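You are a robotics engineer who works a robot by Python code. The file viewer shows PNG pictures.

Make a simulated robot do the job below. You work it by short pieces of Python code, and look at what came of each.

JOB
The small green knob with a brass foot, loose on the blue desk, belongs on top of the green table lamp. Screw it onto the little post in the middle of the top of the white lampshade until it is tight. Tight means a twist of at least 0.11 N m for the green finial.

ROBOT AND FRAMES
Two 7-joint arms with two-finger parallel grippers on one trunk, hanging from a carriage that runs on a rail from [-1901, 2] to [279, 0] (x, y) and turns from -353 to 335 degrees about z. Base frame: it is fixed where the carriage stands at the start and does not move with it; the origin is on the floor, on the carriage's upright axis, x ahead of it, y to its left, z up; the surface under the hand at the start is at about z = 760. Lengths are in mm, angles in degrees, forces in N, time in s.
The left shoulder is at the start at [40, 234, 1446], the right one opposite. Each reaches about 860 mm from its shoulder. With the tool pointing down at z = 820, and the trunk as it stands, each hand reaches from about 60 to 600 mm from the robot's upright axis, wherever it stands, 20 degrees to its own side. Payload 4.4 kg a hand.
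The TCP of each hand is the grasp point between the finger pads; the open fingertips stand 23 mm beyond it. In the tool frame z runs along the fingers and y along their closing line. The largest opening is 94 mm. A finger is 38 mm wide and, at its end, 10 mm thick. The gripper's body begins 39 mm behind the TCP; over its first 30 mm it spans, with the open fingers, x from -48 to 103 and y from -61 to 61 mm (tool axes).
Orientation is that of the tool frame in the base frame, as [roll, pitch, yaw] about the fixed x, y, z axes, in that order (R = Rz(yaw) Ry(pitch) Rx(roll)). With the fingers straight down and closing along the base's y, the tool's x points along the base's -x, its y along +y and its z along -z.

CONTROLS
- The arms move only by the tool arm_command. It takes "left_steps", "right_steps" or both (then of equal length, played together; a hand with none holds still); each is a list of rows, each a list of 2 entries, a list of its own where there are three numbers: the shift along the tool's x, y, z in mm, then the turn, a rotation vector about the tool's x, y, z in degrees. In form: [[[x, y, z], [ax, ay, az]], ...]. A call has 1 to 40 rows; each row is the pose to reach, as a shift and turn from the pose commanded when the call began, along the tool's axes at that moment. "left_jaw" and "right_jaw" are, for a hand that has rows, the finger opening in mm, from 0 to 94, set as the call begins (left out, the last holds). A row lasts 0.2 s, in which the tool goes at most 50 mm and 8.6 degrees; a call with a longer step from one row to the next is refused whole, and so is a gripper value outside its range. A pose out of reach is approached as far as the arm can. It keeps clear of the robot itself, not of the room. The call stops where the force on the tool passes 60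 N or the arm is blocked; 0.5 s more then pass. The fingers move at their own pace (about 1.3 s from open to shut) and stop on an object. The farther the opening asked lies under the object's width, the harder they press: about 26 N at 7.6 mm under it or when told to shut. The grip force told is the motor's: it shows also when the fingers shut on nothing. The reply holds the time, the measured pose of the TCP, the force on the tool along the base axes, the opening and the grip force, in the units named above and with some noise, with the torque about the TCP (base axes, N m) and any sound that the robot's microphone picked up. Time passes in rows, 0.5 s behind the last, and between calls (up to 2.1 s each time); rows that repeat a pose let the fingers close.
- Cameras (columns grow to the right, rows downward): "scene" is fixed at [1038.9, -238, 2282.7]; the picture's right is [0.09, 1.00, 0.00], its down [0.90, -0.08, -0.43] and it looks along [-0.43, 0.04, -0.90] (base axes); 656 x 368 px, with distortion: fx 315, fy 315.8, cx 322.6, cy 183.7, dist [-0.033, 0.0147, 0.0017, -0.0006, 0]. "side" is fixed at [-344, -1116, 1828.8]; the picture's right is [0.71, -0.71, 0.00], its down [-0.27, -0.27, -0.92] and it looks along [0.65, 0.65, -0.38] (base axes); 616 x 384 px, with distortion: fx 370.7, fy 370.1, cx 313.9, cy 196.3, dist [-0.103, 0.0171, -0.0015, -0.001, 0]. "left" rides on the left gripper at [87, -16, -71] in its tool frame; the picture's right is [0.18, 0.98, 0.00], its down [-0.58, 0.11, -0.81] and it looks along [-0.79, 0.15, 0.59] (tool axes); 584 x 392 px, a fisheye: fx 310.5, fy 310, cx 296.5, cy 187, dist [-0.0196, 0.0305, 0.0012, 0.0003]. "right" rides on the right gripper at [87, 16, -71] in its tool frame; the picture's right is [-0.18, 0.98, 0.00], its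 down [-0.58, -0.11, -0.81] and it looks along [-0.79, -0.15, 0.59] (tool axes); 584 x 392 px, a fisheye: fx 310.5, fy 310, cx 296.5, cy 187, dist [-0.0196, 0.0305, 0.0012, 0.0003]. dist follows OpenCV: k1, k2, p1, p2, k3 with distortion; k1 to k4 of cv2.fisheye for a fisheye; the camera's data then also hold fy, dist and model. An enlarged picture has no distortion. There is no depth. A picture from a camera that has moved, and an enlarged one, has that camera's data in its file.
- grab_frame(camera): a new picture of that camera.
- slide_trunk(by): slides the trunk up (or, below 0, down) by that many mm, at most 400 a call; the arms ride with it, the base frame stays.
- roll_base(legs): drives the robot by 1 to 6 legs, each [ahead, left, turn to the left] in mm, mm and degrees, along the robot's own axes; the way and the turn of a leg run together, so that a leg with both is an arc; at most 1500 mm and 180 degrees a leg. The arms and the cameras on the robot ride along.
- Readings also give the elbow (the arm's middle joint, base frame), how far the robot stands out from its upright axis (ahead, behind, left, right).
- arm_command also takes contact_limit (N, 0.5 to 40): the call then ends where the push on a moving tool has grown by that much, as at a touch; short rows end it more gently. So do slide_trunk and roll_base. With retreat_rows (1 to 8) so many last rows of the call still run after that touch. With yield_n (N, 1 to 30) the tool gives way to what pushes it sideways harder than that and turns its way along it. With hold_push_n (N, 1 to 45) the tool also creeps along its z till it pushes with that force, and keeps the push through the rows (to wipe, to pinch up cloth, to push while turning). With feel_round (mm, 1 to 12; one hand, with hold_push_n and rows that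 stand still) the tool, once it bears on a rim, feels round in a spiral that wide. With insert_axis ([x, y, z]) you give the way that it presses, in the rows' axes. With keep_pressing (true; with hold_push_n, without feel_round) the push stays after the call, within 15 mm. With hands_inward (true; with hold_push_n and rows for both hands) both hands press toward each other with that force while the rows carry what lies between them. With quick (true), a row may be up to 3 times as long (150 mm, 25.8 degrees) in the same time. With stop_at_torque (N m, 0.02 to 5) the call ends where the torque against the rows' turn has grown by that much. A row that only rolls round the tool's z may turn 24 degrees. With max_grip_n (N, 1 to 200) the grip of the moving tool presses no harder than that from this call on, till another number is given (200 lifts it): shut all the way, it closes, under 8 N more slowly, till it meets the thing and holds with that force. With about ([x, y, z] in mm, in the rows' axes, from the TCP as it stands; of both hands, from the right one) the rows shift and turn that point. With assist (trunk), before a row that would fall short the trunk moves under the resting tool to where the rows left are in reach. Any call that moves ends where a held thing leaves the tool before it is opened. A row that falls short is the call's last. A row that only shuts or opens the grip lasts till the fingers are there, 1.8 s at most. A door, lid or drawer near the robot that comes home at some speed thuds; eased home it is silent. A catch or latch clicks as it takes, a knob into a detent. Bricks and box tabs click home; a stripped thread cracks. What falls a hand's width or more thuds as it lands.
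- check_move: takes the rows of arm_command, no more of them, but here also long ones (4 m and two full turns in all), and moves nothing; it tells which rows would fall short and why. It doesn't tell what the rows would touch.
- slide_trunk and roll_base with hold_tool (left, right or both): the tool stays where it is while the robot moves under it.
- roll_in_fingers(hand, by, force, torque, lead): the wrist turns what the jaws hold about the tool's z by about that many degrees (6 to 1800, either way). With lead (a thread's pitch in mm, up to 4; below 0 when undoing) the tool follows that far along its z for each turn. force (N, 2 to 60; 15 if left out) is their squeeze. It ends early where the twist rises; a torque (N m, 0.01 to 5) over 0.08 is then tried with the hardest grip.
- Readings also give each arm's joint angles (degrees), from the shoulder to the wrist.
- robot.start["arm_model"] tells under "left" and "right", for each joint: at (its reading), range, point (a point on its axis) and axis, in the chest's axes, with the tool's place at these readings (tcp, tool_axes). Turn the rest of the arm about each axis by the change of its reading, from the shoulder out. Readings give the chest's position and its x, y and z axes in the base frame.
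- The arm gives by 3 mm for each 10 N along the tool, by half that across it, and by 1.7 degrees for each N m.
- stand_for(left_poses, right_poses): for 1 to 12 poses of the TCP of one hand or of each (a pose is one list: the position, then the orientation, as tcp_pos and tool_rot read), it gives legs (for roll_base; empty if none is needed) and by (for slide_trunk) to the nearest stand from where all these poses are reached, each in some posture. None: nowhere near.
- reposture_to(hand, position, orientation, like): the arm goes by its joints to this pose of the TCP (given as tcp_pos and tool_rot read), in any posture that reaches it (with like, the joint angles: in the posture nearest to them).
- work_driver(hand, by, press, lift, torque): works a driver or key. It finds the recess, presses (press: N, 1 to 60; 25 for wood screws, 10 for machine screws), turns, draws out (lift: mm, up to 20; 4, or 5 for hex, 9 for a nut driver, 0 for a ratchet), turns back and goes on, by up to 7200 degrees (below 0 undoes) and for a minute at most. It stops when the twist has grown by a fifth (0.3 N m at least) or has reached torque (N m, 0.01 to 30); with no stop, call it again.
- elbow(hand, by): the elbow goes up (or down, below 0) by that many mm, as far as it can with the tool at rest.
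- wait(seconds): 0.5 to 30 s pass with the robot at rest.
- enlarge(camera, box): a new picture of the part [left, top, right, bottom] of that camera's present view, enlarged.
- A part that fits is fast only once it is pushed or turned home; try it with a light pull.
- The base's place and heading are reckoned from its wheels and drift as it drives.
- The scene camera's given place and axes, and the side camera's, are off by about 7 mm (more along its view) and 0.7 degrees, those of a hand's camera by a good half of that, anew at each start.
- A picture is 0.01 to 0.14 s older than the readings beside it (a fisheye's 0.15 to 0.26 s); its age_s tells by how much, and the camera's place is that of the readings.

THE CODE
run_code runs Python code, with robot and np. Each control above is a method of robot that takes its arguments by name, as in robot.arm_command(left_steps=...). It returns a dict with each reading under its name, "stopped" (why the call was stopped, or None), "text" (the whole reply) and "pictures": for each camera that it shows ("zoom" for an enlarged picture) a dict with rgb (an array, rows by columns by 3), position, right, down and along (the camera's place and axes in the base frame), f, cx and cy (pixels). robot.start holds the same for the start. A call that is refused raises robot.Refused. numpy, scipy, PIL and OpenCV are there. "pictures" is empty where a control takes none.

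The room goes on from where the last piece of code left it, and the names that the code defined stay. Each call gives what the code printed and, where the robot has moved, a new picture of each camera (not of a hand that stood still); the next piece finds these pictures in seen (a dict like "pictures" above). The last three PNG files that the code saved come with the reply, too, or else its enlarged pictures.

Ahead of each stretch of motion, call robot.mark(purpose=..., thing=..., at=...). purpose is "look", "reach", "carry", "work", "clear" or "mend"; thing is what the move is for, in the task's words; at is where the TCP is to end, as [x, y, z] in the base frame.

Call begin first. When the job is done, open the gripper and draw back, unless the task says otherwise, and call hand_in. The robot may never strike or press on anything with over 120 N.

Request:
begin()

```text
The code runs in /workdir/runs/start0.
t: 0.0
left_tcp_pos: [447.7, 21.1, 1773.6]
left_tool_rot: [-180.0, 0.2, -179.8]
left_ft_force: [0.0, -0.2, 0.1]
left_ft_torque: [0.0, -0.04, -0.01]
left_finger_gap: 93.9
left_finger_force: 0.1
left_joint angles: [153.0, -1.9, -126.4, 44.6, -22.6, 115.2, -139.3]
left_elbow: [224.0, 198.5, 1767.0]
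right_tcp_pos: [435.8, -388.6, 999.8]
right_tool_rot: [179.9, 0.0, -180.0]
right_ft_force: [0.1, -0.1, 0.2]
right_ft_torque: [0.02, -0.01, -0.03]
right_finger_gap: 94.0
right_finger_force: 0.0
right_joint angles: [10.3, 41.0, -18.6, 97.1, 42.0, -93.2, 18.7]
right_elbow: [120.6, -471.4, 1165.7]
trunk travel left (down, up): [-583.0, 187.0]
robot x, y, heading: [2.8, -0.0, 0.1]
stands out: [503.0, 94.0, 302.0, 553.0]
chest position: [0.5, 0.1, 1447.3]
chest axes: [[1.0, 0.0, 0.0], [0.0, 1.0, 0.0], [0.0, 0.0, 1.0]]
at 0 s; pictures: scene, right, left, side
```

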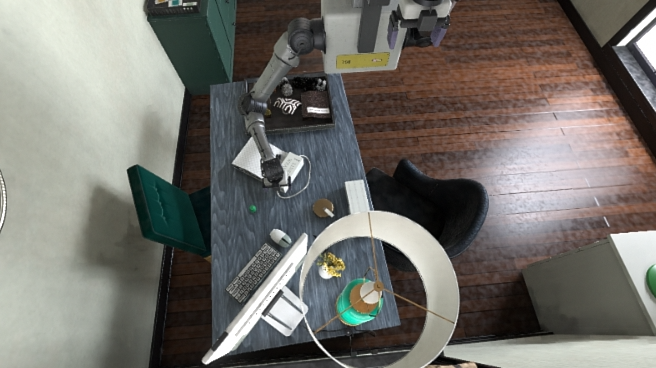

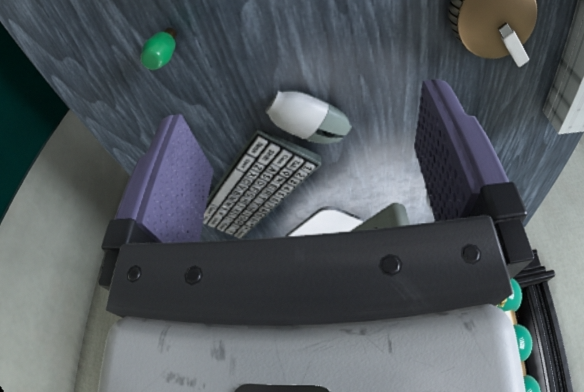

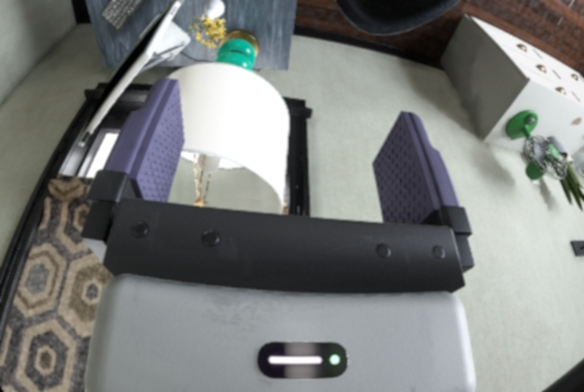

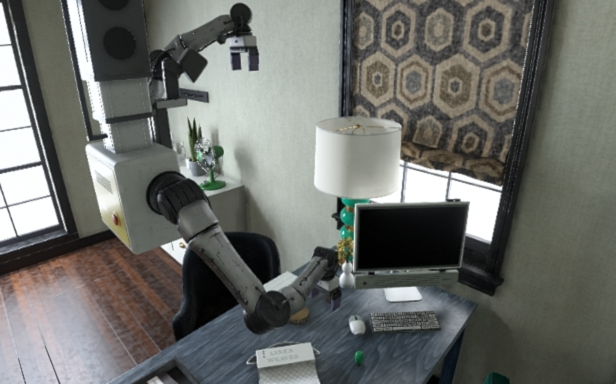

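```python
import numpy as np, cv2
from PIL import Image
print(robot.start.keys())
for k,p in robot.start['pictures'].items():
    print(k,{a:(b if a!='rgb' else b.shape) for a,b in p.items()})
print(robot.start['arm_model'])
def zoom(cam,box,name):
    r=robot.enlarge(camera=cam,box=box)
    p=r['pictures']['zoom']
    Image.fromarray(p['rgb']).save(name+'.png')
    print(name,{a:(b if a!='rgb' else b.shape) for a,b in p.items()})
    return p
z1=zoom('scene',[232,190,276,226],'z1')
z2=zoom('right',[120,15,200,85],'z2')
z3=zoom('side',[335,338,383,378],'z3')
```

```text
dict_keys(['stopped', 'text', 't', 'left_tcp_pos', 'left_tool_rot', 'left_ft_force', 'left_ft_torque', 'left_finger_gap', 'left_finger_force', 'left_joint angles', 'left_elbow', 'right_tcp_pos', 'right_tool_rot', 'right_ft_force', 'right_ft_torque', 'right_finger_gap', 'right_finger_force', 'right_joint angles', 'right_elbow', 'trunk travel left (down, up)', 'robot x, y, heading', 'stands out', 'chest position', 'chest axes', 'pictures', 'arm_model'])
scene {'position': array([1038.9, -238. , 2282.7]), 'right': array([0.0916, 0.9958, 0.    ]), 'down': array([ 0.8979, -0.0826, -0.4325]), 'along': array([-0.4307,  0.0396, -0.9016]), 'f': 315.0, 'cx': 322.6, 'cy': 183.7, 'fy': 315.8, 'dist': array([-0.033 ,  0.0147,  0.0017, -0.0006,  0.    ]), 'model': 'radial', 'age_s': 0.111, 'rgb': (368, 656, 3)}
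right {'position': array([ 350.4, -371.1, 1072.7]), 'right': array([ 1.838e-01,  9.829e-01, -3.000e-04]), 'down': array([ 0.581 , -0.1084,  0.8066]), 'along': array([ 0.7929, -0.1485, -0.591 ]), 'f': 310.5, 'cx': 296.5, 'cy': 187.0, 'fy': 310.0, 'dist': array([-0.0196,  0.0305,  0.0012,  0.0003]), 'model': 'fisheye', 'age_s': 0.181, 'rgb': (392, 584, 3)}
left {'position': array([ 363. ,    6.2, 1844.3]), 'right': array([-1.847e-01,  9.828e-01, -8.000e-04]), 'down': array([0.5808, 0.1098, 0.8065]), 'along': array([ 0.7928,  0.1485, -0.5911]), 'f': 310.5, 'cx': 296.5, 'cy': 187.0, 'fy': 310.0, 'dist': array([-0.0196,  0.0305,  0.0012,  0.0003]), 'model': 'fisheye', 'age_s': 0.225, 'rgb': (392, 584, 3)}
side {'position': array([ -344. , -1116. ,  1828.8]), 'right': array([ 0.7085, -0.7057,  0.    ]), 'down': array([-0.2717, -0.2727, -0.9229]), 'along': array([ 0.6513,  0.6539, -0.3849]), 'f': 370.7, 'cx': 313.9, 'cy': 196.3, 'fy': 370.1, 'dist': array([-0.103 ,  0.0171, -0.0015, -0.001 ,  0.    ]), 'model': 'radial', 'age_s': 0.097, 'rgb': (384, 616, 3)}
{'left': {'at': [152.96, -1.94, -126.37, 44.62, -22.63, 115.16, -139.26], 'range': [[-66.0, 170.0], [-23.0, 147.0], [-147.0, 147.0], [2.0, 144.0], [-164.0, 164.0], [-115.0, 115.0], [-172.0, 172.0]], 'point': [[40.0, 161.4, 0.0], [40.0, 234.4, 0.0], [91.0, 230.5, 100.0], [226.3, 196.5, 324.2], [296.2, 152.3, 394.8], [448.0, 21.9, 489.4], [448.0, 21.8, 434.4]], 'axis': [[0.0, -1.0, 0.0], [-0.8907, 0.0, 0.4546], [-0.4543, 0.0338, -0.8902], [0.7263, 0.5927, -0.3481], [-0.6857, 0.5893, -0.4272], [0.6519, 0.7583, -0.0002], [-0.0016, 0.0017, 1.0]], 'slides': [False, False, False, False, False, False, False], 'tcp': [448.2, 21.6, 327.4], 'tool_axes': [[-1.0, -0.001, -0.0016], [-0.001, 1.0, -0.0017], [0.0016, -0.0017, -1.0]]}, 'right':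 {'at': [10.29, 41.04, -18.59, 97.13, 42.04, -93.2, 18.69], 'range': [[-66.0, 170.0], [-23.0, 147.0], [-147.0, 147.0], [2.0, 144.0], [-164.0, 164.0], [-115.0, 115.0], [-172.0, 172.0]], 'point': [[40.0, -161.4, 0.0], [40.0, -234.3, 0.0], [55.1, -308.1, -83.4], [120.8, -472.7, -279.1], [227.3, -458.8, -296.4], [436.6, -388.0, -284.1], [436.6, -388.0, -339.1]], 'axis': [[0.0, -1.0, 0.0], [-0.9839, 0.0, -0.1787], [0.1348, -0.6566, -0.7421], [0.2024, -0.7149, 0.6693], [0.9458, 0.32, 0.0558], [0.3205, -0.9473, 0.0009], [0.0003, -0.0009, -1.0]], 'slides': [False, False, False, False, False, False, False], 'tcp': [436.6, -388.1, -446.1], 'tool_axes': [[-1.0, 0.0, -0.0003], [0.0, 1.0, -0.0009], [0.0003, -0.0009, -1.0]]}}
z1 {'position': array([1038.9, -238. , 2282.7]), 'right': array([0.0916, 0.9958, 0.    ]), 'down': array([ 0.8979, -0.0826, -0.4325]), 'along': array([-0.4307,  0.0396, -0.9016]), 'f': 3269.1, 'cx': 1040.9, 'cy': -65.3, 'age_s': 0.111, 'rgb': (373, 656, 3)}
z2 {'position': array([ 350.4, -371.1, 1072.7]), 'right': array([ 1.838e-01,  9.829e-01, -3.000e-04]), 'down': array([ 0.581 , -0.1084,  0.8066]), 'along': array([ 0.7929, -0.1485, -0.591 ]), 'f': 1485.4, 'cx': 1081.5, 'cy': 1083.2, 'age_s': 0.181, 'rgb': (584, 584, 3)}
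z3 {'position': array([ -344. , -1116. ,  1828.8]), 'right': array([ 0.7085, -0.7057,  0.    ]), 'down': array([-0.2717, -0.2727, -0.9229]), 'along': array([ 0.6513,  0.6539, -0.3849]), 'f': 3279.5, 'cx': -103.0, 'cy': -1278.1, 'age_s': 0.097, 'rgb': (385, 616, 3)}
at 0 s; pictures: z1.png, z2.png, z3.png
```

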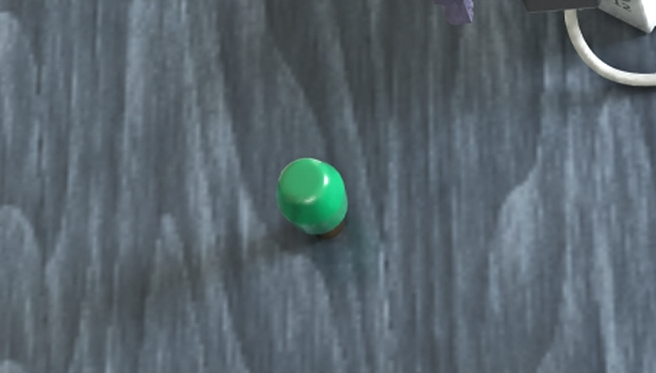

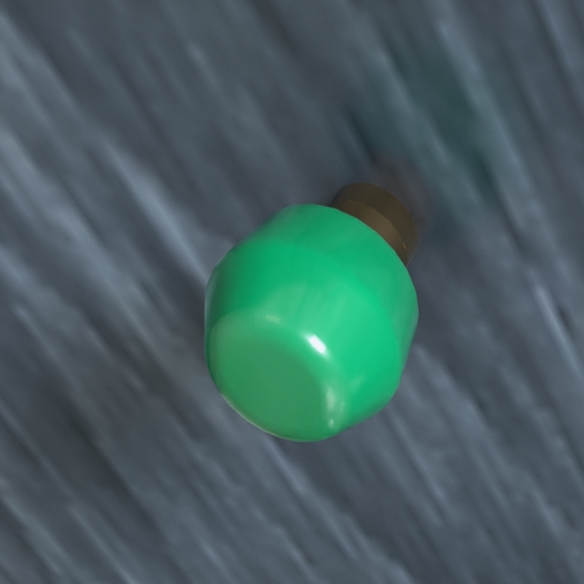

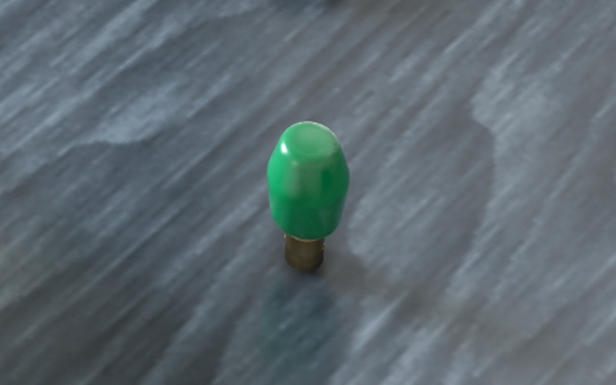

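```python
z4=zoom('scene',[355,268,403,304],'z4')
z5=zoom('side',[332,110,382,142],'z5')
z6=zoom('left',[165,150,245,220],'z6')
```

```text
z4 {'position': array([1038.9, -238. , 2282.7]), 'right': array([0.0916, 0.9958, 0.    ]), 'down': array([ 0.8979, -0.0826, -0.4325]), 'along': array([-0.4307,  0.0396, -0.9016]), 'f': 3231.4, 'cx': -253.6, 'cy': -863.9, 'age_s': 0.111, 'rgb': (373, 656, 3)}
z5 {'position': array([ -344. , -1116. ,  1828.8]), 'right': array([ 0.7085, -0.7057,  0.    ]), 'down': array([-0.2717, -0.2727, -0.9229]), 'along': array([ 0.6513,  0.6539, -0.3849]), 'f': 4372.6, 'cx': -204.9, 'cy': 1027.6, 'age_s': 0.097, 'rgb': (385, 616, 3)}
z6 {'position': array([ 363. ,    6.2, 1844.3]), 'right': array([-1.847e-01,  9.828e-01, -8.000e-04]), 'down': array([0.5808, 0.1098, 0.8065]), 'along': array([ 0.7928,  0.1485, -0.5911]), 'f': 2036.1, 'cx': 924.9, 'cy': 306.3, 'age_s': 0.225, 'rgb': (584, 584, 3)}
at 0 s; pictures: z4.png, z5.png, z6.png
```

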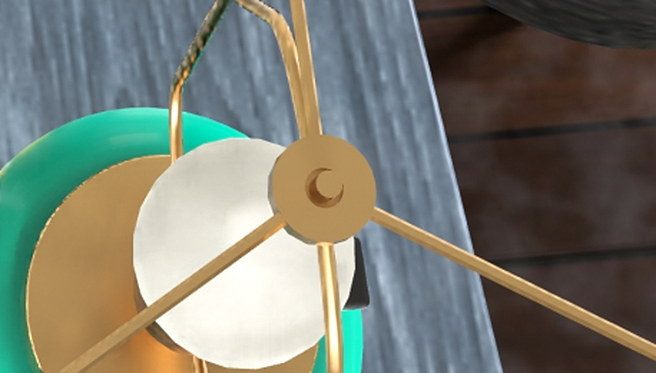

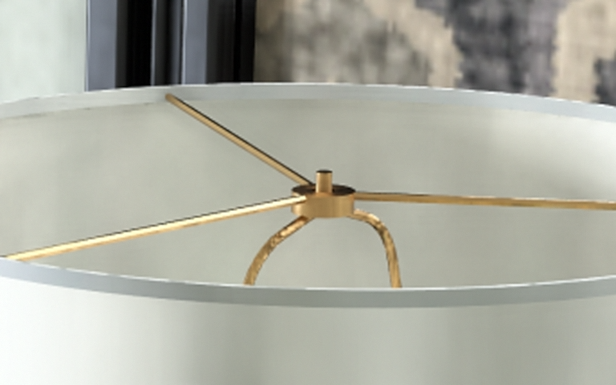

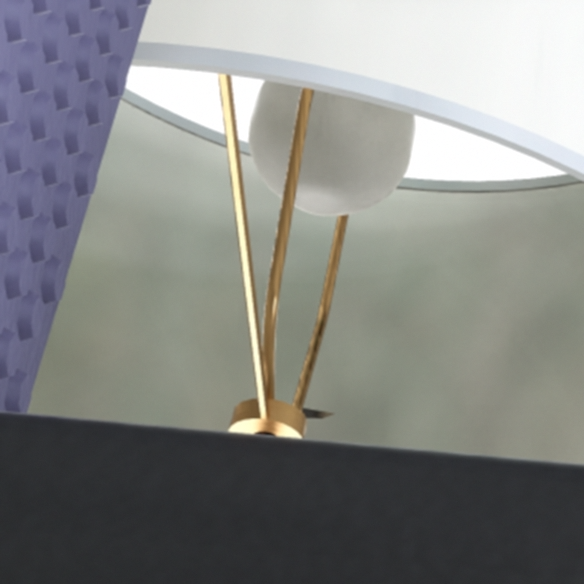

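```python
def ray(p,uv):
    u,v=uv
    if 'model' in p:
        K=np.array([[p['f'],0,p['cx']],[0,p['fy'],p['cy']],[0,0,1.]])
        pt=np.array([[[u,v]]],float)
        if p['model']=='fisheye': x,y=cv2.fisheye.undistortPoints(pt,K,np.array(p['dist']))[0,0]
        else: x,y=cv2.undistortPoints(pt,K,np.array(p['dist']))[0,0]
    else:
        x=(u-p['cx'])/p['f']; y=(v-p['cy'])/p['f']
    d=x*p['right']+y*p['down']+p['along']
    return np.array(p['position'],float),d/np.linalg.norm(d)
def tri(rs):
    A=np.zeros((3,3));b=np.zeros(3)
    for o,d in rs:
        M=np.eye(3)-np.outer(d,d);A+=M;b+=M@o
    X=np.linalg.solve(A,b)
    return X,[round(float(np.linalg.norm(np.cross(X-o,d))),2) for o,d in rs]
def atz(r,z):
    o,d=r; return o+d*(z-o[2])/d[2]
def proj(p,X):
    v=np.array(X,float)-p['position']; c=np.array([v@p['right'],v@p['down'],v@p['along']])
    if 'model' in p:
        K=np.array([[p['f'],0,p['cx']],[0,p['fy'],p['cy']],[0,0,1.]])
        if p['model']=='fisheye': return cv2.fisheye.projectPoints(c.reshape(1,1,3),np.zeros(3),np.zeros(3),K,np.array(p['dist']))[0][0,0]
        return cv2.projectPoints(c.reshape(1,1,3),np.zeros(3),np.zeros(3),K,np.array(p['dist']))[0][0,0]
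    return np.array([p['cx']+p['f']*c[0]/c[2],p['cy']+p['f']*c[1]/c[2]])
np.set_printoptions(precision=2,suppress=True)
top=[ray(z1,(302,180)),ray(z2,(272,373)),ray(z3,(310,140))]
print('knob top',tri(top), tri([top[0],top[2]]))
bot=[ray(z1,(329,222)),ray(z2,(367,233)),ray(z3,(304,260))]
print('knob bot',tri(bot),[atz(r,760) for r in bot])
post=[ray(z4,(329.5,183.5)),ray(z5,(324,172))]
print('post top',tri(post))
hub=[ray(z4,(324,186)),ray(z5,(323.5,191))]
print('hub top',tri(hub))
X=tri(hub)[0]
print('hub dia',103*((X-z4['position'])@z4['along'])/z4['f'],63*((X-z5['position'])@z5['along'])/z5['f'])
print('post dia',28*((X-z4['position'])@z4['along'])/z4['f'],17*((X-z5['position'])@z5['along'])/z5['f'])
print(proj(z6,X))
X=tri(top)[0]
print('knob dia',81*((X-z3['position'])@z3['along'])/z3['f'], 'foot',40*((X-z3['position'])@z3['along'])/z3['f'], 67*((X-z1['position'])@z1['along'])/z1['f'])
```

```text
knob top (array([ 450.11, -537.  ,  827.33]), [8.92, 8.1, 7.74]) (array([ 445.7 , -541.3 ,  831.01]), [6.51, 6.51])
knob bot (array([ 450.22, -537.77,  768.33]), [10.18, 9.18, 8.72]) [array([ 436.48, -537.01,  760.  ]), array([ 460.9 , -537.25,  760.  ]), array([ 455.63, -542.98,  760.  ])]
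post top (array([ 947.77,  -95.2 , 1495.01]), [3.31, 3.31])
hub top (array([ 947.47,  -95.42, 1487.98]), [3.47, 3.47])
hub dia 24.274043459482666 23.624276721126478
post dia 6.598769095781696 6.37480482951032
[283.58 432.78]
knob dia 31.64623528271157 foot 15.627770509981021 31.847394423123518
at 0 s; pictures: none, as the robot has not moved
```

```python
for yaw in (180,150,-150,-120,120,-90):
    try:
        r=robot.stand_for(right_poses=[[947,-95,1535,180,0,yaw],[947,-95,1600,180,0,yaw]])
        print(yaw,r['text'] if r else r)
    except Exception as e: print(yaw,e)
r=robot.stand_for(right_poses=[[452,-538,800,180,0,180]]);print(r['text'])
r=robot.stand_for(right_poses=[[452,-538,800,180,0,180],[947,-95,1535,180,0,180]]);print(r['text'] if r else r)
a=zoom('scene',[180,20,480,368],'a')
b=zoom('side',[150,0,530,384],'b')
c=zoom('right',[90,50,540,300],'c')
```

```text
180 legs: [[276.2, -0.3, 0.0], [0.0, 0.0, 30.0]]
by: 100.0
150 legs: [[276.2, -0.3, 0.0], [0.0, 0.0, 30.0]]
by: 100.0
-150 legs: [[276.2, -0.3, 0.0], [0.0, 0.0, 30.0]]
by: 100.0
-120 legs: [[276.2, -0.3, 0.0], [0.0, 0.0, 30.0]]
by: 100.0
120 legs: [[276.2, -0.3, 0.0], [0.0, 0.0, 30.0]]
by: 100.0
-90 legs: [[276.2, -0.3, 0.0], [0.0, 0.0, 30.0]]
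by: 100.0
legs: []
by: -300.0
legs: [[276.2, -0.3, 0.0], [0.0, 0.0, 30.0]]
by: 0.0
a {'position': array([1038.9, -238. , 2282.7]), 'right': array([0.09, 1.  , 0.  ]), 'down': array([ 0.9 , -0.08, -0.43]), 'along': array([-0.43,  0.04, -0.9 ]), 'f': 333.6, 'cx': 319.7, 'cy': 176.0, 'age_s': 0.111, 'rgb': (373, 656, 3)}
b {'position': array([ -344. , -1116. ,  1828.8]), 'right': array([ 0.71, -0.71,  0.  ]), 'down': array([-0.27, -0.27, -0.92]), 'along': array([ 0.65,  0.65, -0.38]), 'f': 347.1, 'cx': 287.2, 'cy': 196.2, 'age_s': 0.097, 'rgb': (385, 616, 3)}
c {'position': array([ 350.4, -371.1, 1072.7]), 'right': array([ 0.18,  0.98, -0.  ]), 'down': array([ 0.58, -0.11,  0.81]), 'along': array([ 0.79, -0.15, -0.59]), 'f': 300.5, 'cx': 256.6, 'cy': 310.1, 'age_s': 0.181, 'rgb': (584, 584, 3)}
at 0 s; pictures: scene, side, a.png, b.png, c.png
```

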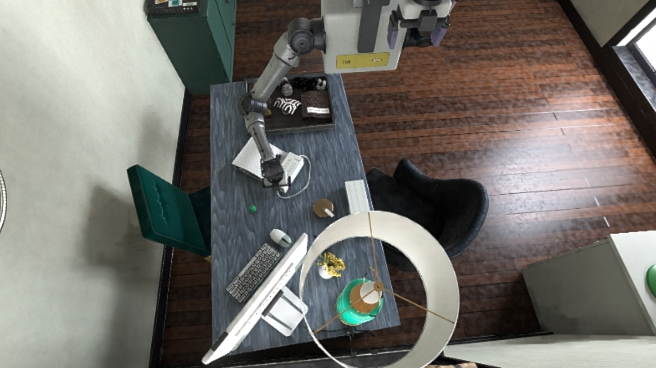

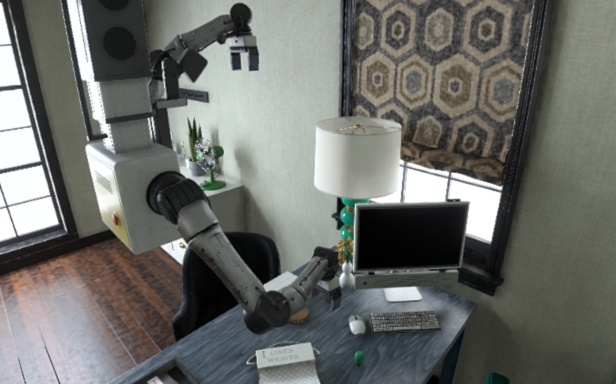

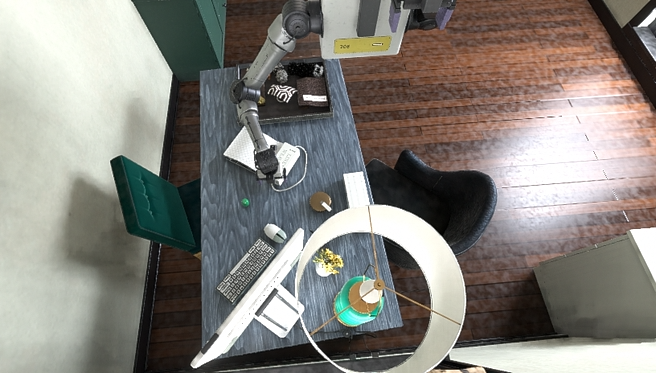

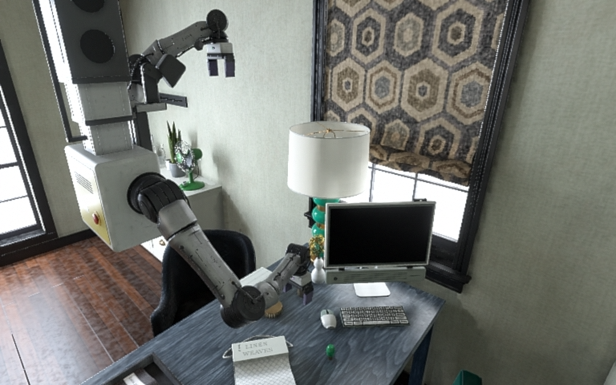

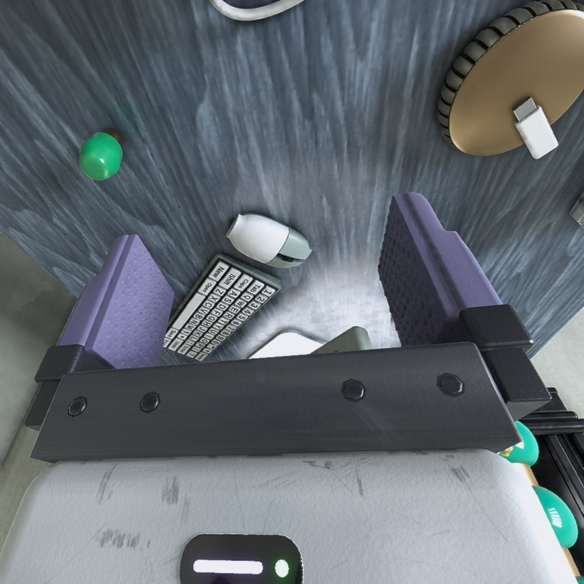

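```python
P0=robot.start['pictures']
print('monitor',tri([ray(P0['scene'],(304,234)),ray(P0['side'],(354,203))]),tri([ray(P0['scene'],(204,361)),ray(P0['side'],(469,202))]))
for uv in [(369,211),(459,300),(300,285),(456,323)]:
    print('rim',atz(ray(P0['scene'],uv),1490))
f1=zoom('right',[100,105,240,250],'f1')
f2=zoom('right',[385,70,535,230],'f2')
f3=zoom('side',[300,240,360,315],'f3')
```

```text
monitor (array([ 722.57, -272.39, 1236.5 ]), [0.61, 0.61]) (array([1078.68, -593.  , 1229.44]), [0.87, 0.87])
rim [ 752.25  -86.65 1490.  ]
rim [ 995.85   93.46 1490.  ]
rim [ 925.56 -282.55 1490.  ]
rim [1044.5    72.75 1490.  ]
f1 {'position': array([ 350.4, -371.1, 1072.7]), 'right': array([ 0.18,  0.98, -0.  ]), 'down': array([ 0.58, -0.11,  0.81]), 'along': array([ 0.79, -0.15, -0.59]), 'f': 1018.0, 'cx': 771.2, 'cy': 330.7, 'age_s': 0.181, 'rgb': (584, 584, 3)}
f2 {'position': array([ 350.4, -371.1, 1072.7]), 'right': array([ 0.18,  0.98, -0.  ]), 'down': array([ 0.58, -0.11,  0.81]), 'along': array([ 0.79, -0.15, -0.59]), 'f': 795.1, 'cx': -234.6, 'cy': 422.9, 'age_s': 0.181, 'rgb': (584, 584, 3)}
f3 {'position': array([ -344. , -1116. ,  1828.8]), 'right': array([ 0.71, -0.71,  0.  ]), 'down': array([-0.27, -0.27, -0.92]), 'along': array([ 0.65,  0.65, -0.38]), 'f': 1860.6, 'cx': 225.5, 'cy': -220.4, 'age_s': 0.097, 'rgb': (385, 616, 3)}
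at 0 s; pictures: f1.png, f2.png, f3.png
```

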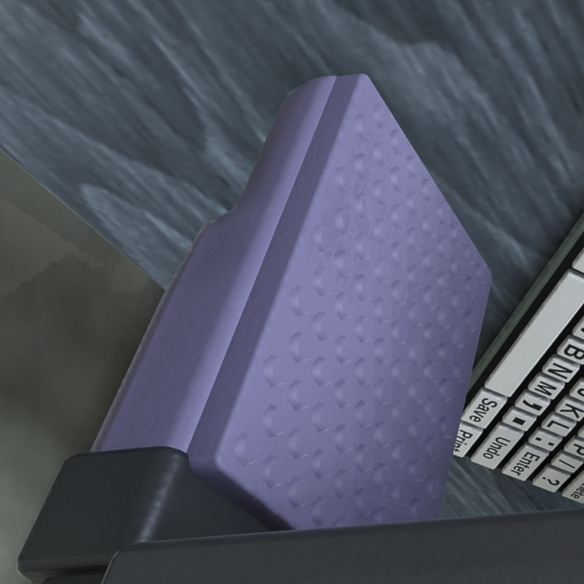

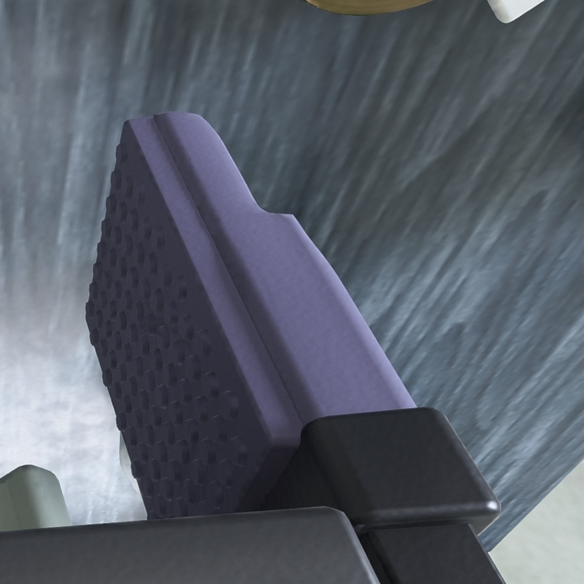

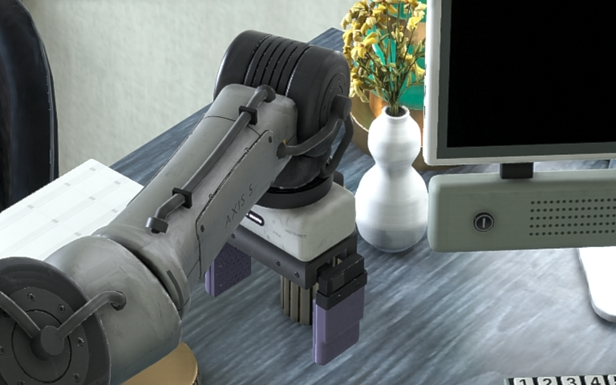

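```python
from scipy.spatial.transform import Rotation as Rot
from scipy.optimize import least_squares
def Rof(rpy): return Rot.from_euler('xyz',rpy,degrees=True).as_matrix()
s=robot.start
for h in ('right','left'):
    Rt=Rof(s[h+'_tool_rot']); pt=np.array(s[h+'_tcp_pos']); p=P0[h]
    print(h,Rt.T@(p['position']-pt)); 
    with np.printoptions(precision=4): print((Rt.T@np.c_[p['right'],p['down'],p['along']]).T)
al=np.array([-0.7929,-0.1485,0.591]);al/=np.linalg.norm(al)
ri=np.array([-0.1842,0.9829,0]);ri-=al*(ri@al);ri/=np.linalg.norm(ri)
Rc0=np.c_[ri,np.cross(al,ri),al]; tc0=np.array([87,16,-71.])
def nrm(p,uv):
    o,d=ray(p,uv); c=np.array([d@p['right'],d@p['down'],d@p['along']]); return c/np.linalg.norm(c)
obs=[(f1,(364,71),(19,-47,23)),(f1,(493,275),(-19,-47,23)),(f1,(212,464),(19,-47,-23)),(f2,(125,119),(19,47,23)),(f2,(86,321),(-19,47,23)),(f2,(272,448),(19,47,-23))]
for p,uv,X in obs:
    d=Rc0@nrm(p,uv); print(X, tc0+d*(X[1]-tc0[1])/d[1])
def res(x):
    Rc=Rot.from_rotvec(np.radians(x[3:6])).as_matrix()@Rc0; t=tc0+x[:3]
    out=[]
    for p,uv,X in obs:
        X=np.array(X,float)
        if X[2]<0: X[2]=x[6]
        out+=list(np.cross(Rc@nrm(p,uv),X-t)/0.3)
    return np.r_[out,x[:3]/3,x[3:6]/0.3]
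sol=least_squares(res,np.r_[np.zeros(6),-23]);print(sol.x,sol.fun)
AM=s['arm_model']['right']
def fk(q):
    T=np.eye(4);pts=[]
    for i in range(7):
        a=np.array(AM['axis'][i]);a/=np.linalg.norm(a);p=np.array(AM['point'][i])
        pts.append((T@np.r_[p,1])[:3])
        Ri=Rot.from_rotvec(a*np.radians(q[i]-AM['at'][i])).as_matrix()
        Ti=np.eye(4);Ti[:3,:3]=Ri;Ti[:3,3]=p-Ri@p;T=T@Ti
    return (T@np.r_[AM['tcp'],1])[:3],T[:3,:3]@np.array(AM['tool_axes']).T,np.array(pts)
print(fk(s['right_joint angles']))
```

```text
right [ 85.4   17.63 -72.87]
[[-0.1838  0.9829  0.002 ]
 [-0.581  -0.107  -0.8068]
 [-0.7929 -0.1495  0.5907]]
left [ 84.5 -14.6 -71. ]
[[ 0.1813  0.9834  0.0002]
 [-0.584   0.1078 -0.8045]
 [-0.7912  0.1457  0.5939]]
(19, -47, 23) [ 16.98 -47.    26.67]
(-19, -47, 23) [-21.92 -47.    26.31]
(19, -47, -23) [ 18.15 -47.   -27.48]
(19, 47, 23) [26.92 47.   11.58]
(-19, 47, 23) [-6.91 47.   11.25]
(19, 47, -23) [ 26.3   47.   -34.04]
[ -1.79  -2.83   2.24   0.54  -0.02  -0.27 -27.9 ] [ 0.12  0.68  0.53 -0.02 -1.09 -0.73  0.11 -0.48 -0.52 -0.14  0.5  -0.29
  0.56  0.19  0.57  0.18  0.41 -0.05 -0.6  -0.94  0.75  1.79 -0.05 -0.89]
(array([ 436.67, -387.94, -446.31]), array([[-1.,  0.,  0.],
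       [ 0.,  1., -0.],
       [-0., -0., -1.]]), array([[  40.  , -161.4 ,    0.  ],
       [  40.  , -234.3 ,    0.  ],
       [  55.12, -308.04,  -83.45],
       [ 120.88, -472.49, -279.25],
       [ 227.37, -458.59, -296.58],
       [ 436.68, -387.82, -284.31],
       [ 436.68, -387.83, -339.31]]))
at 0 s; pictures: none, as the robot has not moved
```

```python
def Rdown(az): return Rof([180,0,180+az])
cmd={'p':np.array([436.,-388.5,1000.]),'R':Rdown(0)}
def rows_to(p,R,n,via=None):
    p0,R0=cmd['p'],cmd['R']; rv=Rot.from_matrix(R0.T@R).as_rotvec(degrees=True); out=[]
    for i in range(1,n+1):
        u=i/n; t=0.5*u+0.5*(3*u*u-2*u**3)
        q=p0+(np.array(p)-p0)*t if via is None else (1-t)**2*p0+2*t*(1-t)*np.array(via)+t*t*np.array(p)
        out.append([[float(v) for v in R0.T@(q-p0)],[float(v) for v in rv*t]])
    return out
log=[]
def go(p,R,n,via=None,**kw):
    r=robot.arm_command(right_steps=rows_to(p,R,n,via),**kw)
    if r['stopped'] is None: cmd['p']=np.array(p,float);cmd['R']=R
    log.append(r);print(r['text']);return r
tgt=[454,-538,960]
print(robot.check_move(right_steps=rows_to(tgt,Rdown(-60),10))['text'])
robot.mark(purpose='reach',thing='small green knob',at=[454,-538,802])
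r1=go(tgt,Rdown(-60),10,right_jaw=60)
```

```text
every row is in reach
t: 2.5
left_tcp_pos: [447.7, 21.1, 1773.6]
left_tool_rot: [-180.0, 0.2, -179.8]
left_ft_force: [0.3, 0.7, -0.5]
left_ft_torque: [-0.02, -0.02, -0.03]
left_finger_gap: 93.9
left_finger_force: 0.1
left_joint angles: [153.0, -1.9, -126.4, 44.6, -22.6, 115.2, -139.3]
left_elbow: [224.0, 198.5, 1767.0]
right_tcp_pos: [454.3, -536.8, 959.0]
right_tool_rot: [180.0, 0.0, 120.1]
right_ft_force: [-0.2, 0.0, -0.1]
right_ft_torque: [-0.02, -0.04, 0.0]
right_finger_gap: 59.9
right_finger_force: 0.0
right_joint angles: [13.4, 37.6, -1.8, 70.9, 36.9, -87.0, 49.9]
right_elbow: [139.6, -463.6, 1163.3]
right joints allow a turn about the tool's z of: [180.0, -240.0]
trunk travel left (down, up): [-583.0, 187.0]
robot x, y, heading: [2.8, -0.0, 0.1]
stands out: [510.0, 94.0, 302.0, 587.0]
chest position: [0.5, 0.2, 1447.3]
chest axes: [[1.0, 0.0, 0.0], [0.0, 1.0, 0.0001], [0.0, -0.0001, 1.0]]
at 2 s; pictures: scene, right, side
```

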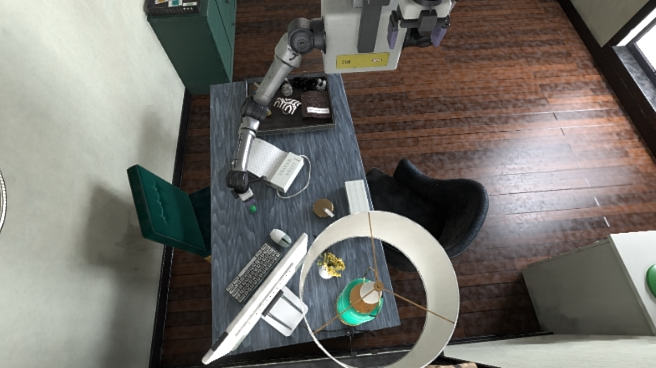

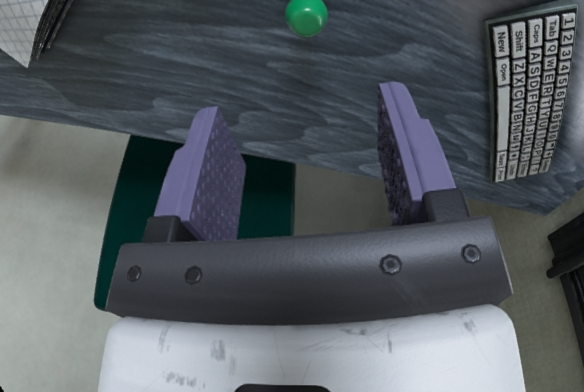

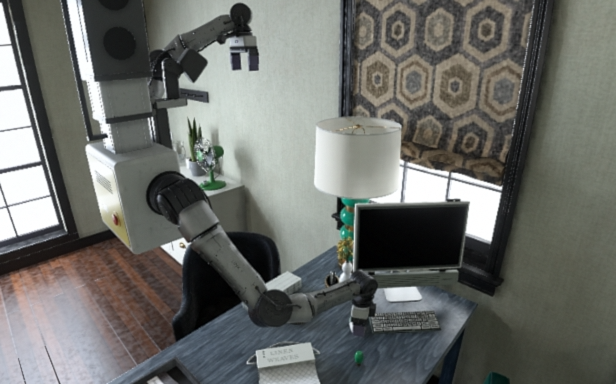

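```python
P1=dict(seen)
def intool(r,p):
    Rt=Rof(r['right_tool_rot']); pt=np.array(r['right_tcp_pos']); print('cam in tool',Rt.T@(p['position']-pt))
    with np.printoptions(precision=4): print((Rt.T@np.c_[p['right'],p['down'],p['along']]).T)
intool(r1,P1['right'])
g1=zoom('right',[275,0,340,50],'g1')
g1s=robot.enlarge(camera='side',box=[335,300,385,372])['pictures']['zoom']
g1f=robot.enlarge(camera='right',box=[140,95,260,245])['pictures']['zoom']
g1g=robot.enlarge(camera='right',box=[365,70,480,230])['pictures']['zoom']
r2=robot.slide_trunk(by=-95);print(r2['text']);cmd['p'][2]-=95
g2=zoom('right',[262,20,352,125],'g2')
g3=zoom('side',[338,322,382,372],'g3')
```

```text
cam in tool [ 85.97  16.2  -73.2 ]
[[-0.1852  0.9827 -0.0002]
 [-0.5805 -0.1095 -0.8068]
 [-0.7929 -0.1494  0.5908]]
g1 {'position': array([ 425.2, -454.3, 1032.2]), 'right': array([0.94, 0.33, 0.  ]), 'down': array([ 0.2 , -0.56,  0.81]), 'along': array([ 0.27, -0.76, -0.59]), 'f': 2178.6, 'cx': 202.3, 'cy': 1568.3, 'age_s': 0.191, 'rgb': (584, 584, 3)}
t: 4.2
left_tcp_pos: [447.4, 21.7, 1677.8]
left_tool_rot: [-180.0, 0.2, -179.9]
left_ft_force: [0.1, -0.5, -1.0]
left_ft_torque: [-0.01, 0.01, -0.02]
left_finger_gap: 93.9
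left_finger_force: 0.0
left_joint angles: [153.0, -1.9, -126.4, 44.7, -22.6, 115.1, -139.3]
left_elbow: [223.8, 195.2, 1677.4]
right_tcp_pos: [454.6, -537.8, 865.3]
right_tool_rot: [-180.0, 0.1, 120.0]
right_ft_force: [-0.2, 0.1, -0.4]
right_ft_torque: [0.02, 0.0, -0.03]
right_finger_gap: 59.9
right_finger_force: 0.0
right_joint angles: [13.3, 37.6, -1.9, 71.0, 36.9, -87.0, 49.9]
right_elbow: [138.0, -462.5, 1071.1]
trunk travel left (down, up): [-488.0, 282.0]
robot x, y, heading: [2.8, -0.0, 0.1]
stands out: [509.0, 94.0, 302.0, 587.0]
chest position: [1.1, -0.4, 1351.7]
chest axes: [[1.0, 0.0, 0.0001], [0.0, 1.0, 0.0], [-0.0001, 0.0, 1.0]]
g2 {'position': array([ 424.9, -454.3,  938.1]), 'right': array([ 0.94,  0.33, -0.  ]), 'down': array([ 0.2 , -0.56,  0.81]), 'along': array([ 0.27, -0.76, -0.59]), 'f': 1442.8, 'cx': 236.0, 'cy': 876.5, 'age_s': 0.171, 'rgb': (584, 584, 3)}
g3 {'position': array([ -344. , -1116. ,  1828.8]), 'right': array([ 0.71, -0.71,  0.  ]), 'down': array([-0.27, -0.27, -0.92]), 'along': array([ 0.65,  0.65, -0.38]), 'f': 2659.3, 'cx': -31.9, 'cy': -916.4, 'age_s': 0.087, 'rgb': (385, 616, 3)}
at 4 s; pictures: scene, right, left, side, g1.png, g2.png, g3.png
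```

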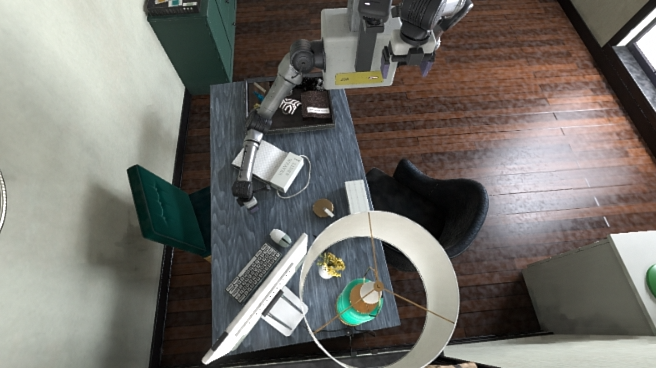

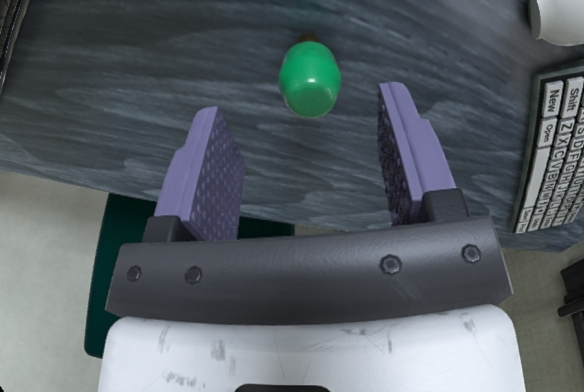

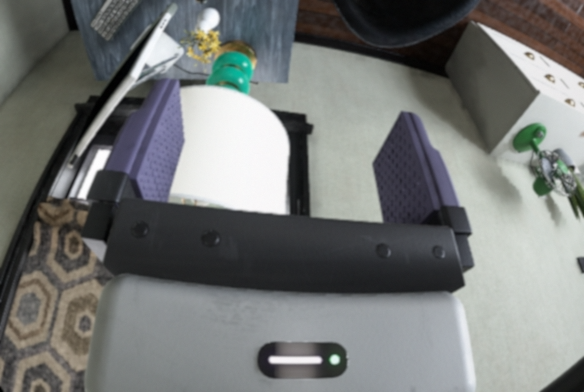

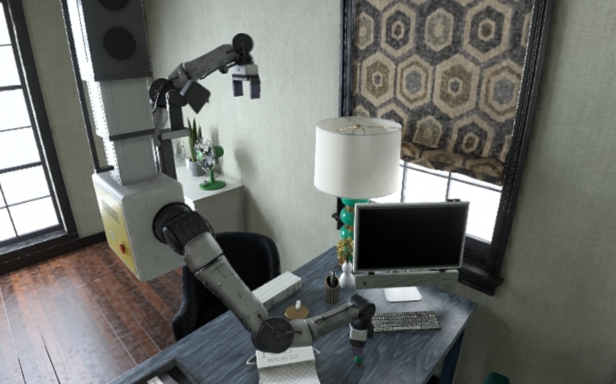

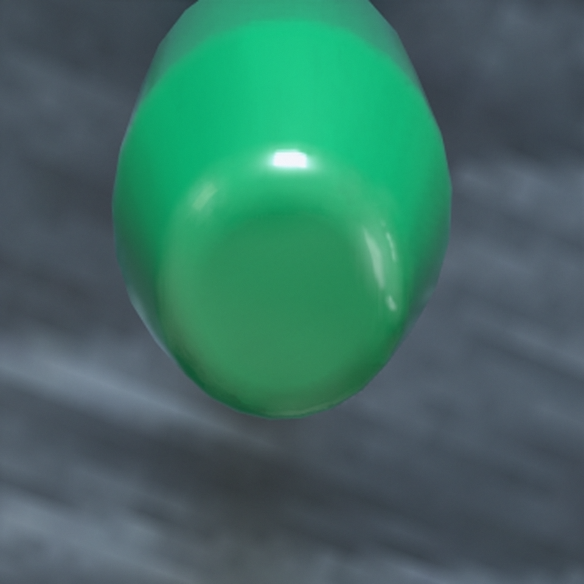

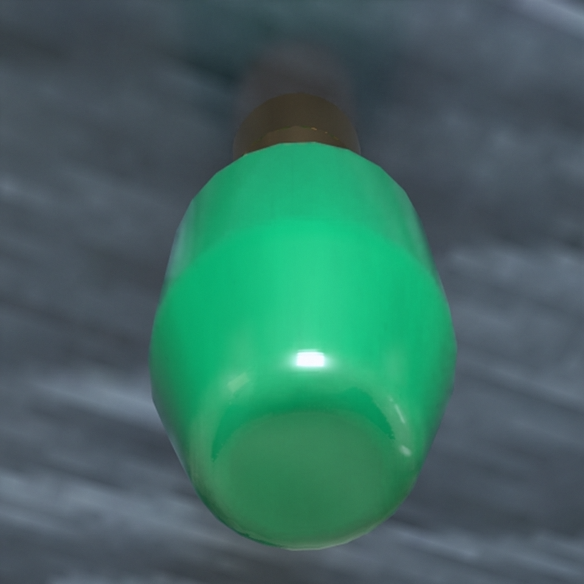

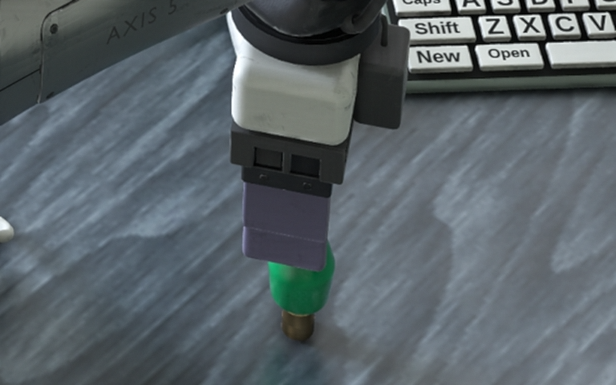

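```python
P2=dict(seen)
intool(r2,P2['right'])
Image.fromarray(g1f['rgb']).save('g1f.png');Image.fromarray(g1g['rgb']).save('g1g.png')
def outline(p):
    im=p['rgb'].astype(float); g=im[...,1]-0.5*(im[...,0]+im[...,2])
    m=(cv2.GaussianBlur(g,(0,0),1)>18).astype(np.uint8)
    cs,_=cv2.findContours(m,cv2.RETR_EXTERNAL,cv2.CHAIN_APPROX_NONE)
    c=max(cs,key=cv2.contourArea)[:,0,:].astype(float); return c
ang=np.radians(np.arange(0,360,10));DIR=np.c_[np.cos(ang),np.sin(ang)]
def support(c): return (c@DIR.T).max(0)+0.3
th=np.radians(np.arange(0,360,4))
def rings(c,prof,R=np.eye(3)):
    return np.vstack([np.c_[r*np.cos(th),r*np.sin(th),np.full_like(th,z)] for r,z in prof])@R.T+c
def handcam(r,x):
    Rt=Rof(r['right_tool_rot']); pt=np.array(r['right_tcp_pos'])
    return Rt@Rot.from_rotvec(np.radians(x[3:6])).as_matrix()@Rc0, pt+Rt@(tc0+x[:3])
def fixcam(p,x):
    R=np.c_[p['right'],p['down'],p['along']]
    return Rot.from_rotvec(np.radians(x[3:6])).as_matrix()@R, p['position']+x[:3]
def pj(p,cam,X):
    c=(np.atleast_2d(X)-cam[1])@cam[0]
    return np.c_[p['cx']+p['f']*c[:,0]/c[:,2],p['cy']+p['f']*c[:,1]/c[:,2]]
S={k:support(outline(p)) for k,p in dict(z1=z1,z2=z2,z3=z3,g1=g1,g2=g2).items()}
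up=cv2.resize(g3['rgb'][150:360,200:400],None,fx=4,fy=4,interpolation=cv2.INTER_CUBIC);Image.fromarray(up).save('up.png')
```

```text
cam in tool [ 87.04  16.03 -72.95]
[[-0.1815  0.9834  0.0012]
 [-0.5826 -0.1065 -0.8057]
 [-0.7921 -0.147   0.5923]]
at 4 s; pictures: g1f.png, g1g.png, up.png
```

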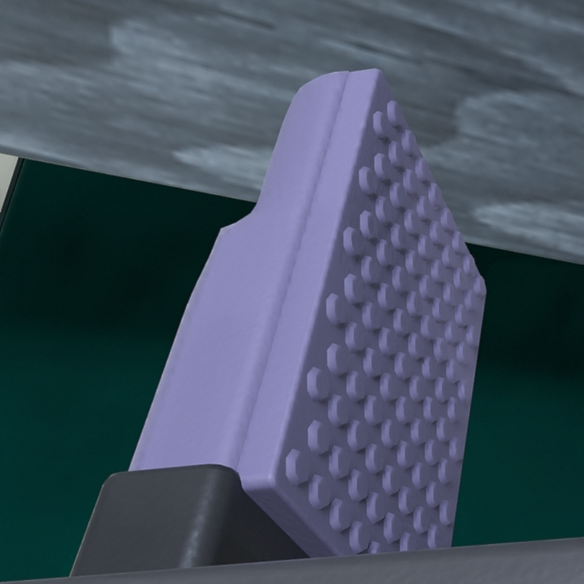

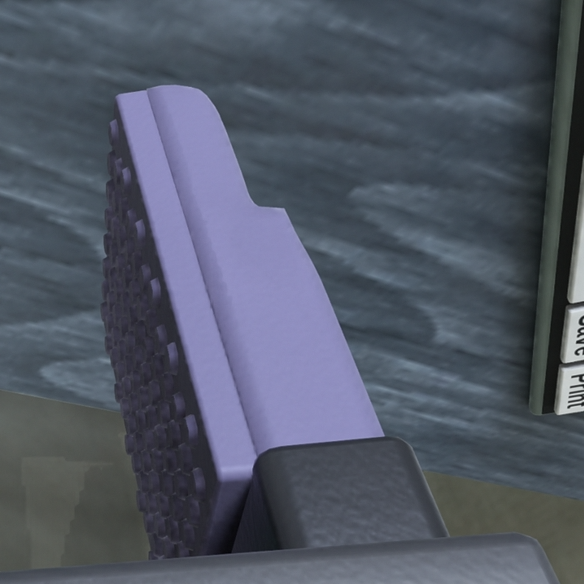

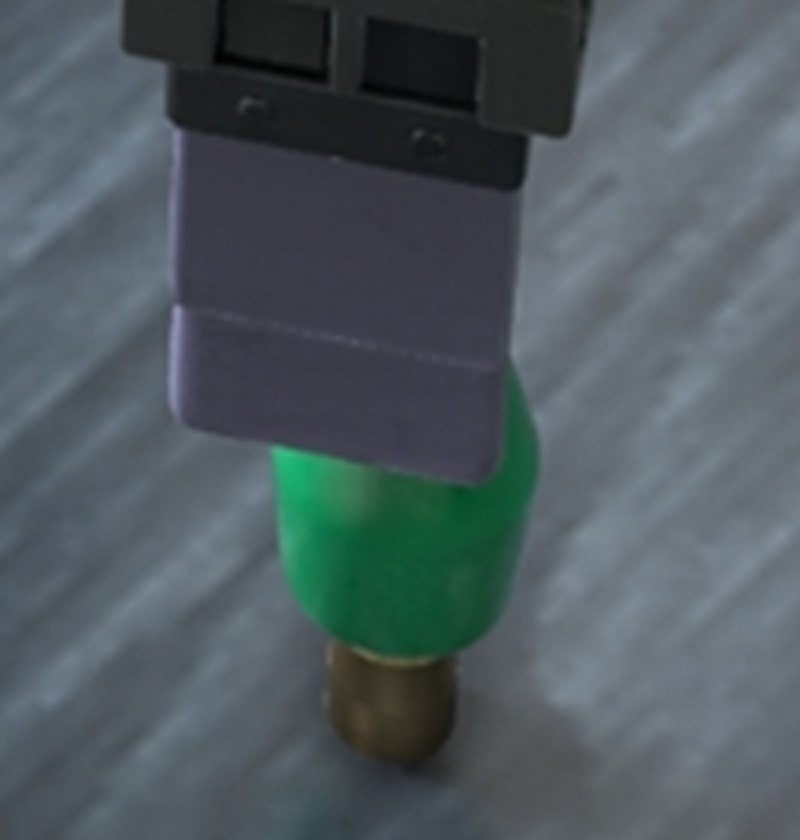

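```python
fobs=[(f1,(364,71),(19,-47,23)),(f1,(493,275),(-19,-47,23)),(f1,(212,464),(19,-47,-23)),(f2,(125,119),(19,47,23)),(f2,(86,321),(-19,47,23)),(f2,(272,448),(19,47,-23)),
(g1f,(381,67),(19,-30,23)),(g1f,(487,283),(-19,-30,23)),(g1f,(273,480),(19,-30,-23)),(g1g,(115,93),(19,30,23)),(g1g,(219,475),(19,30,-23))]
views=[(s,z2,'z2'),(r1,g1,'g1'),(r2,g2,'g2')]
def unpack(x):
    return dict(h=x[0:6],sd=x[6:12],sc=x[12:18],c=x[18:21],prof=[(x[21],x[22]),(x[23],x[24]),(x[25],x[26]),(x[27],x[28])],zb=x[29],dy=x[30],dz=x[31],rf=x[32],pn=x[33:51].reshape(3,6))
def pert(cam,n): return Rot.from_rotvec(np.radians(n[3:])).as_matrix()@cam[0],cam[1]+n[:3]
def res(x,useside=1,usef=1):
    u=unpack(x);out=[]
    Rc=Rot.from_rotvec(np.radians(u['h'][3:6])).as_matrix()@Rc0; t=tc0+u['h'][:3]
    for p,uv,X in fobs:
        X=np.array(X,float); X[2]=u['zb'] if X[2]<0 else X[2]+u['dz']; X[1]+=np.sign(X[1])*u['dy']
        out+=list(usef*np.cross(Rc@nrm(p,uv),X-t)/0.3)
    K=rings(u['c'],u['prof']);F=rings(u['c'],[(u['rf'],0)])
    for i,(r,p,k) in enumerate(views):
        cam=pert(handcam(r,u['h']),u['pn'][i]); e=(pj(p,cam,K)@DIR.T).max(0)-S[k]
        if k=='g1': e=e[:19]
        out+=list(e/3)
        if k=='g2':
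            q=pj(p,cam,F); out+=[(q[:,1].min()-93)/2]
        if k=='z2':
            q=pj(p,cam,F); out+=[(q[:,1].min()-182)/2,(q[:,0].max()-417)/2]
    cam=fixcam(z3,u['sd']); out+=list(((pj(z3,cam,K)@DIR.T).max(0)-S['z3'])/1.5)
    q=pj(z3,cam,F); out+=[(q[:,1].max()-273)/1,(q[:,0].min()-284.5)/1,(q[:,0].max()-323.5)/1]
    Rt=Rof(r2['right_tool_rot']); pt=np.array(r2['right_tcp_pos'])+u['pn'][2][:3]
    q=pj(g3,cam,pt+Rt@np.array([0,-38,22]))[0]; out+=[useside*(q[0]-283.8)/1,useside*(q[1]-264.5)/4]
    cam=fixcam(z1,u['sc']); out+=list(((pj(z1,cam,K)@DIR.T).max(0)-S['z1'])/1.5)
    return np.r_[out,(u['h'][:3]-[0,0,-2])/3,u['h'][3:]/0.3,u['sd'][:3]/6,u['sd'][3:]/0.5,u['sc'][:3]/6,u['sc'][3:]/0.5,(u['dy']-0.5)/0.7,u['dz']/0.7,(u['pn'][:,:3]/0.4).ravel(),(u['pn'][:,3:]/0.1).ravel()]
x0=np.r_[np.zeros(18),454,-538,760,12,15,15,30,16,42,10,60,-27,0.5,0,7.8,np.zeros(18)]
for kw in (dict(useside=0),dict(usef=0.001),dict()):
    sol=least_squares(res,x0,kwargs=kw);U=unpack(sol.x);print(kw,sol.cost);print({k:np.round(v,2).tolist() for k,v in U.items()})
    C=np.linalg.pinv(sol.jac.T@sol.jac);print('sd',np.sqrt(np.diag(C))[18:21])
```

```text
{'useside': 0} 22.919046047147123
{'h': [-0.49, -2.77, 0.08, 0.5, 0.08, -0.33], 'sd': [0.29, -3.78, 1.86, 0.38, 0.28, -0.39], 'sc': [1.82, -0.93, -6.78, -0.13, -0.61, 0.13], 'c': [459.33, -540.98, 756.65], 'prof': [[14.32, 24.63], [14.91, 28.47], [16.43, 44.23], [11.93, 59.4]], 'zb': -28.83, 'dy': 0.87, 'dz': -0.18, 'rf': 7.69, 'pn': [[-0.06, 0.11, -0.11, 0.05, 0.04, 0.0], [0.16, -0.27, 0.21, -0.09, -0.05, 0.0], [-0.11, 0.18, -0.08, 0.05, 0.03, -0.0]]}
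sd [0.52 0.73 1.5 ]
{'usef': 0.001} 14.285006452156743
{'h': [0.55, -3.43, -3.7, 0.24, -0.01, -0.18], 'sd': [-0.11, -2.02, 1.79, 0.43, 0.19, -0.39], 'sc': [1.39, -0.93, -6.82, -0.12, -0.54, 0.11], 'c': [458.47, -540.03, 761.28], 'prof': [[14.26, 24.44], [14.81, 27.91], [16.38, 43.91], [11.95, 59.0]], 'zb': -32.32, 'dy': 0.5, 'dz': -0.0, 'rf': 7.7, 'pn': [[0.14, 0.14, -0.06, 0.04, -0.01, 0.04], [-0.06, -0.27, 0.16, -0.08, 0.01, -0.02], [-0.09, 0.14, -0.07, 0.06, 0.05, -0.01]]}
sd [1.01 0.85 2.38]
{} 25.19693357789073
{'h': [-0.24, -2.84, -0.68, 0.47, 0.16, -0.38], 'sd': [0.47, -0.97, 0.77, 0.38, 0.25, -0.42], 'sc': [1.46, -0.9, -8.06, -0.12, -0.57, 0.12], 'c': [458.81, -540.03, 758.32], 'prof': [[14.23, 24.52], [14.93, 29.12], [16.35, 44.08], [11.9, 59.15]], 'zb': -29.3, 'dy': 1.04, 'dz': -0.38, 'rf': 7.66, 'pn': [[0.07, 0.17, -0.13, 0.06, 0.0, 0.03], [0.08, -0.25, 0.19, -0.08, -0.03, -0.0], [-0.16, 0.09, -0.03, 0.07, 0.05, -0.01]]}
sd [0.44 0.53 1.27]
at 4 s; pictures: none, as the robot has not moved
```

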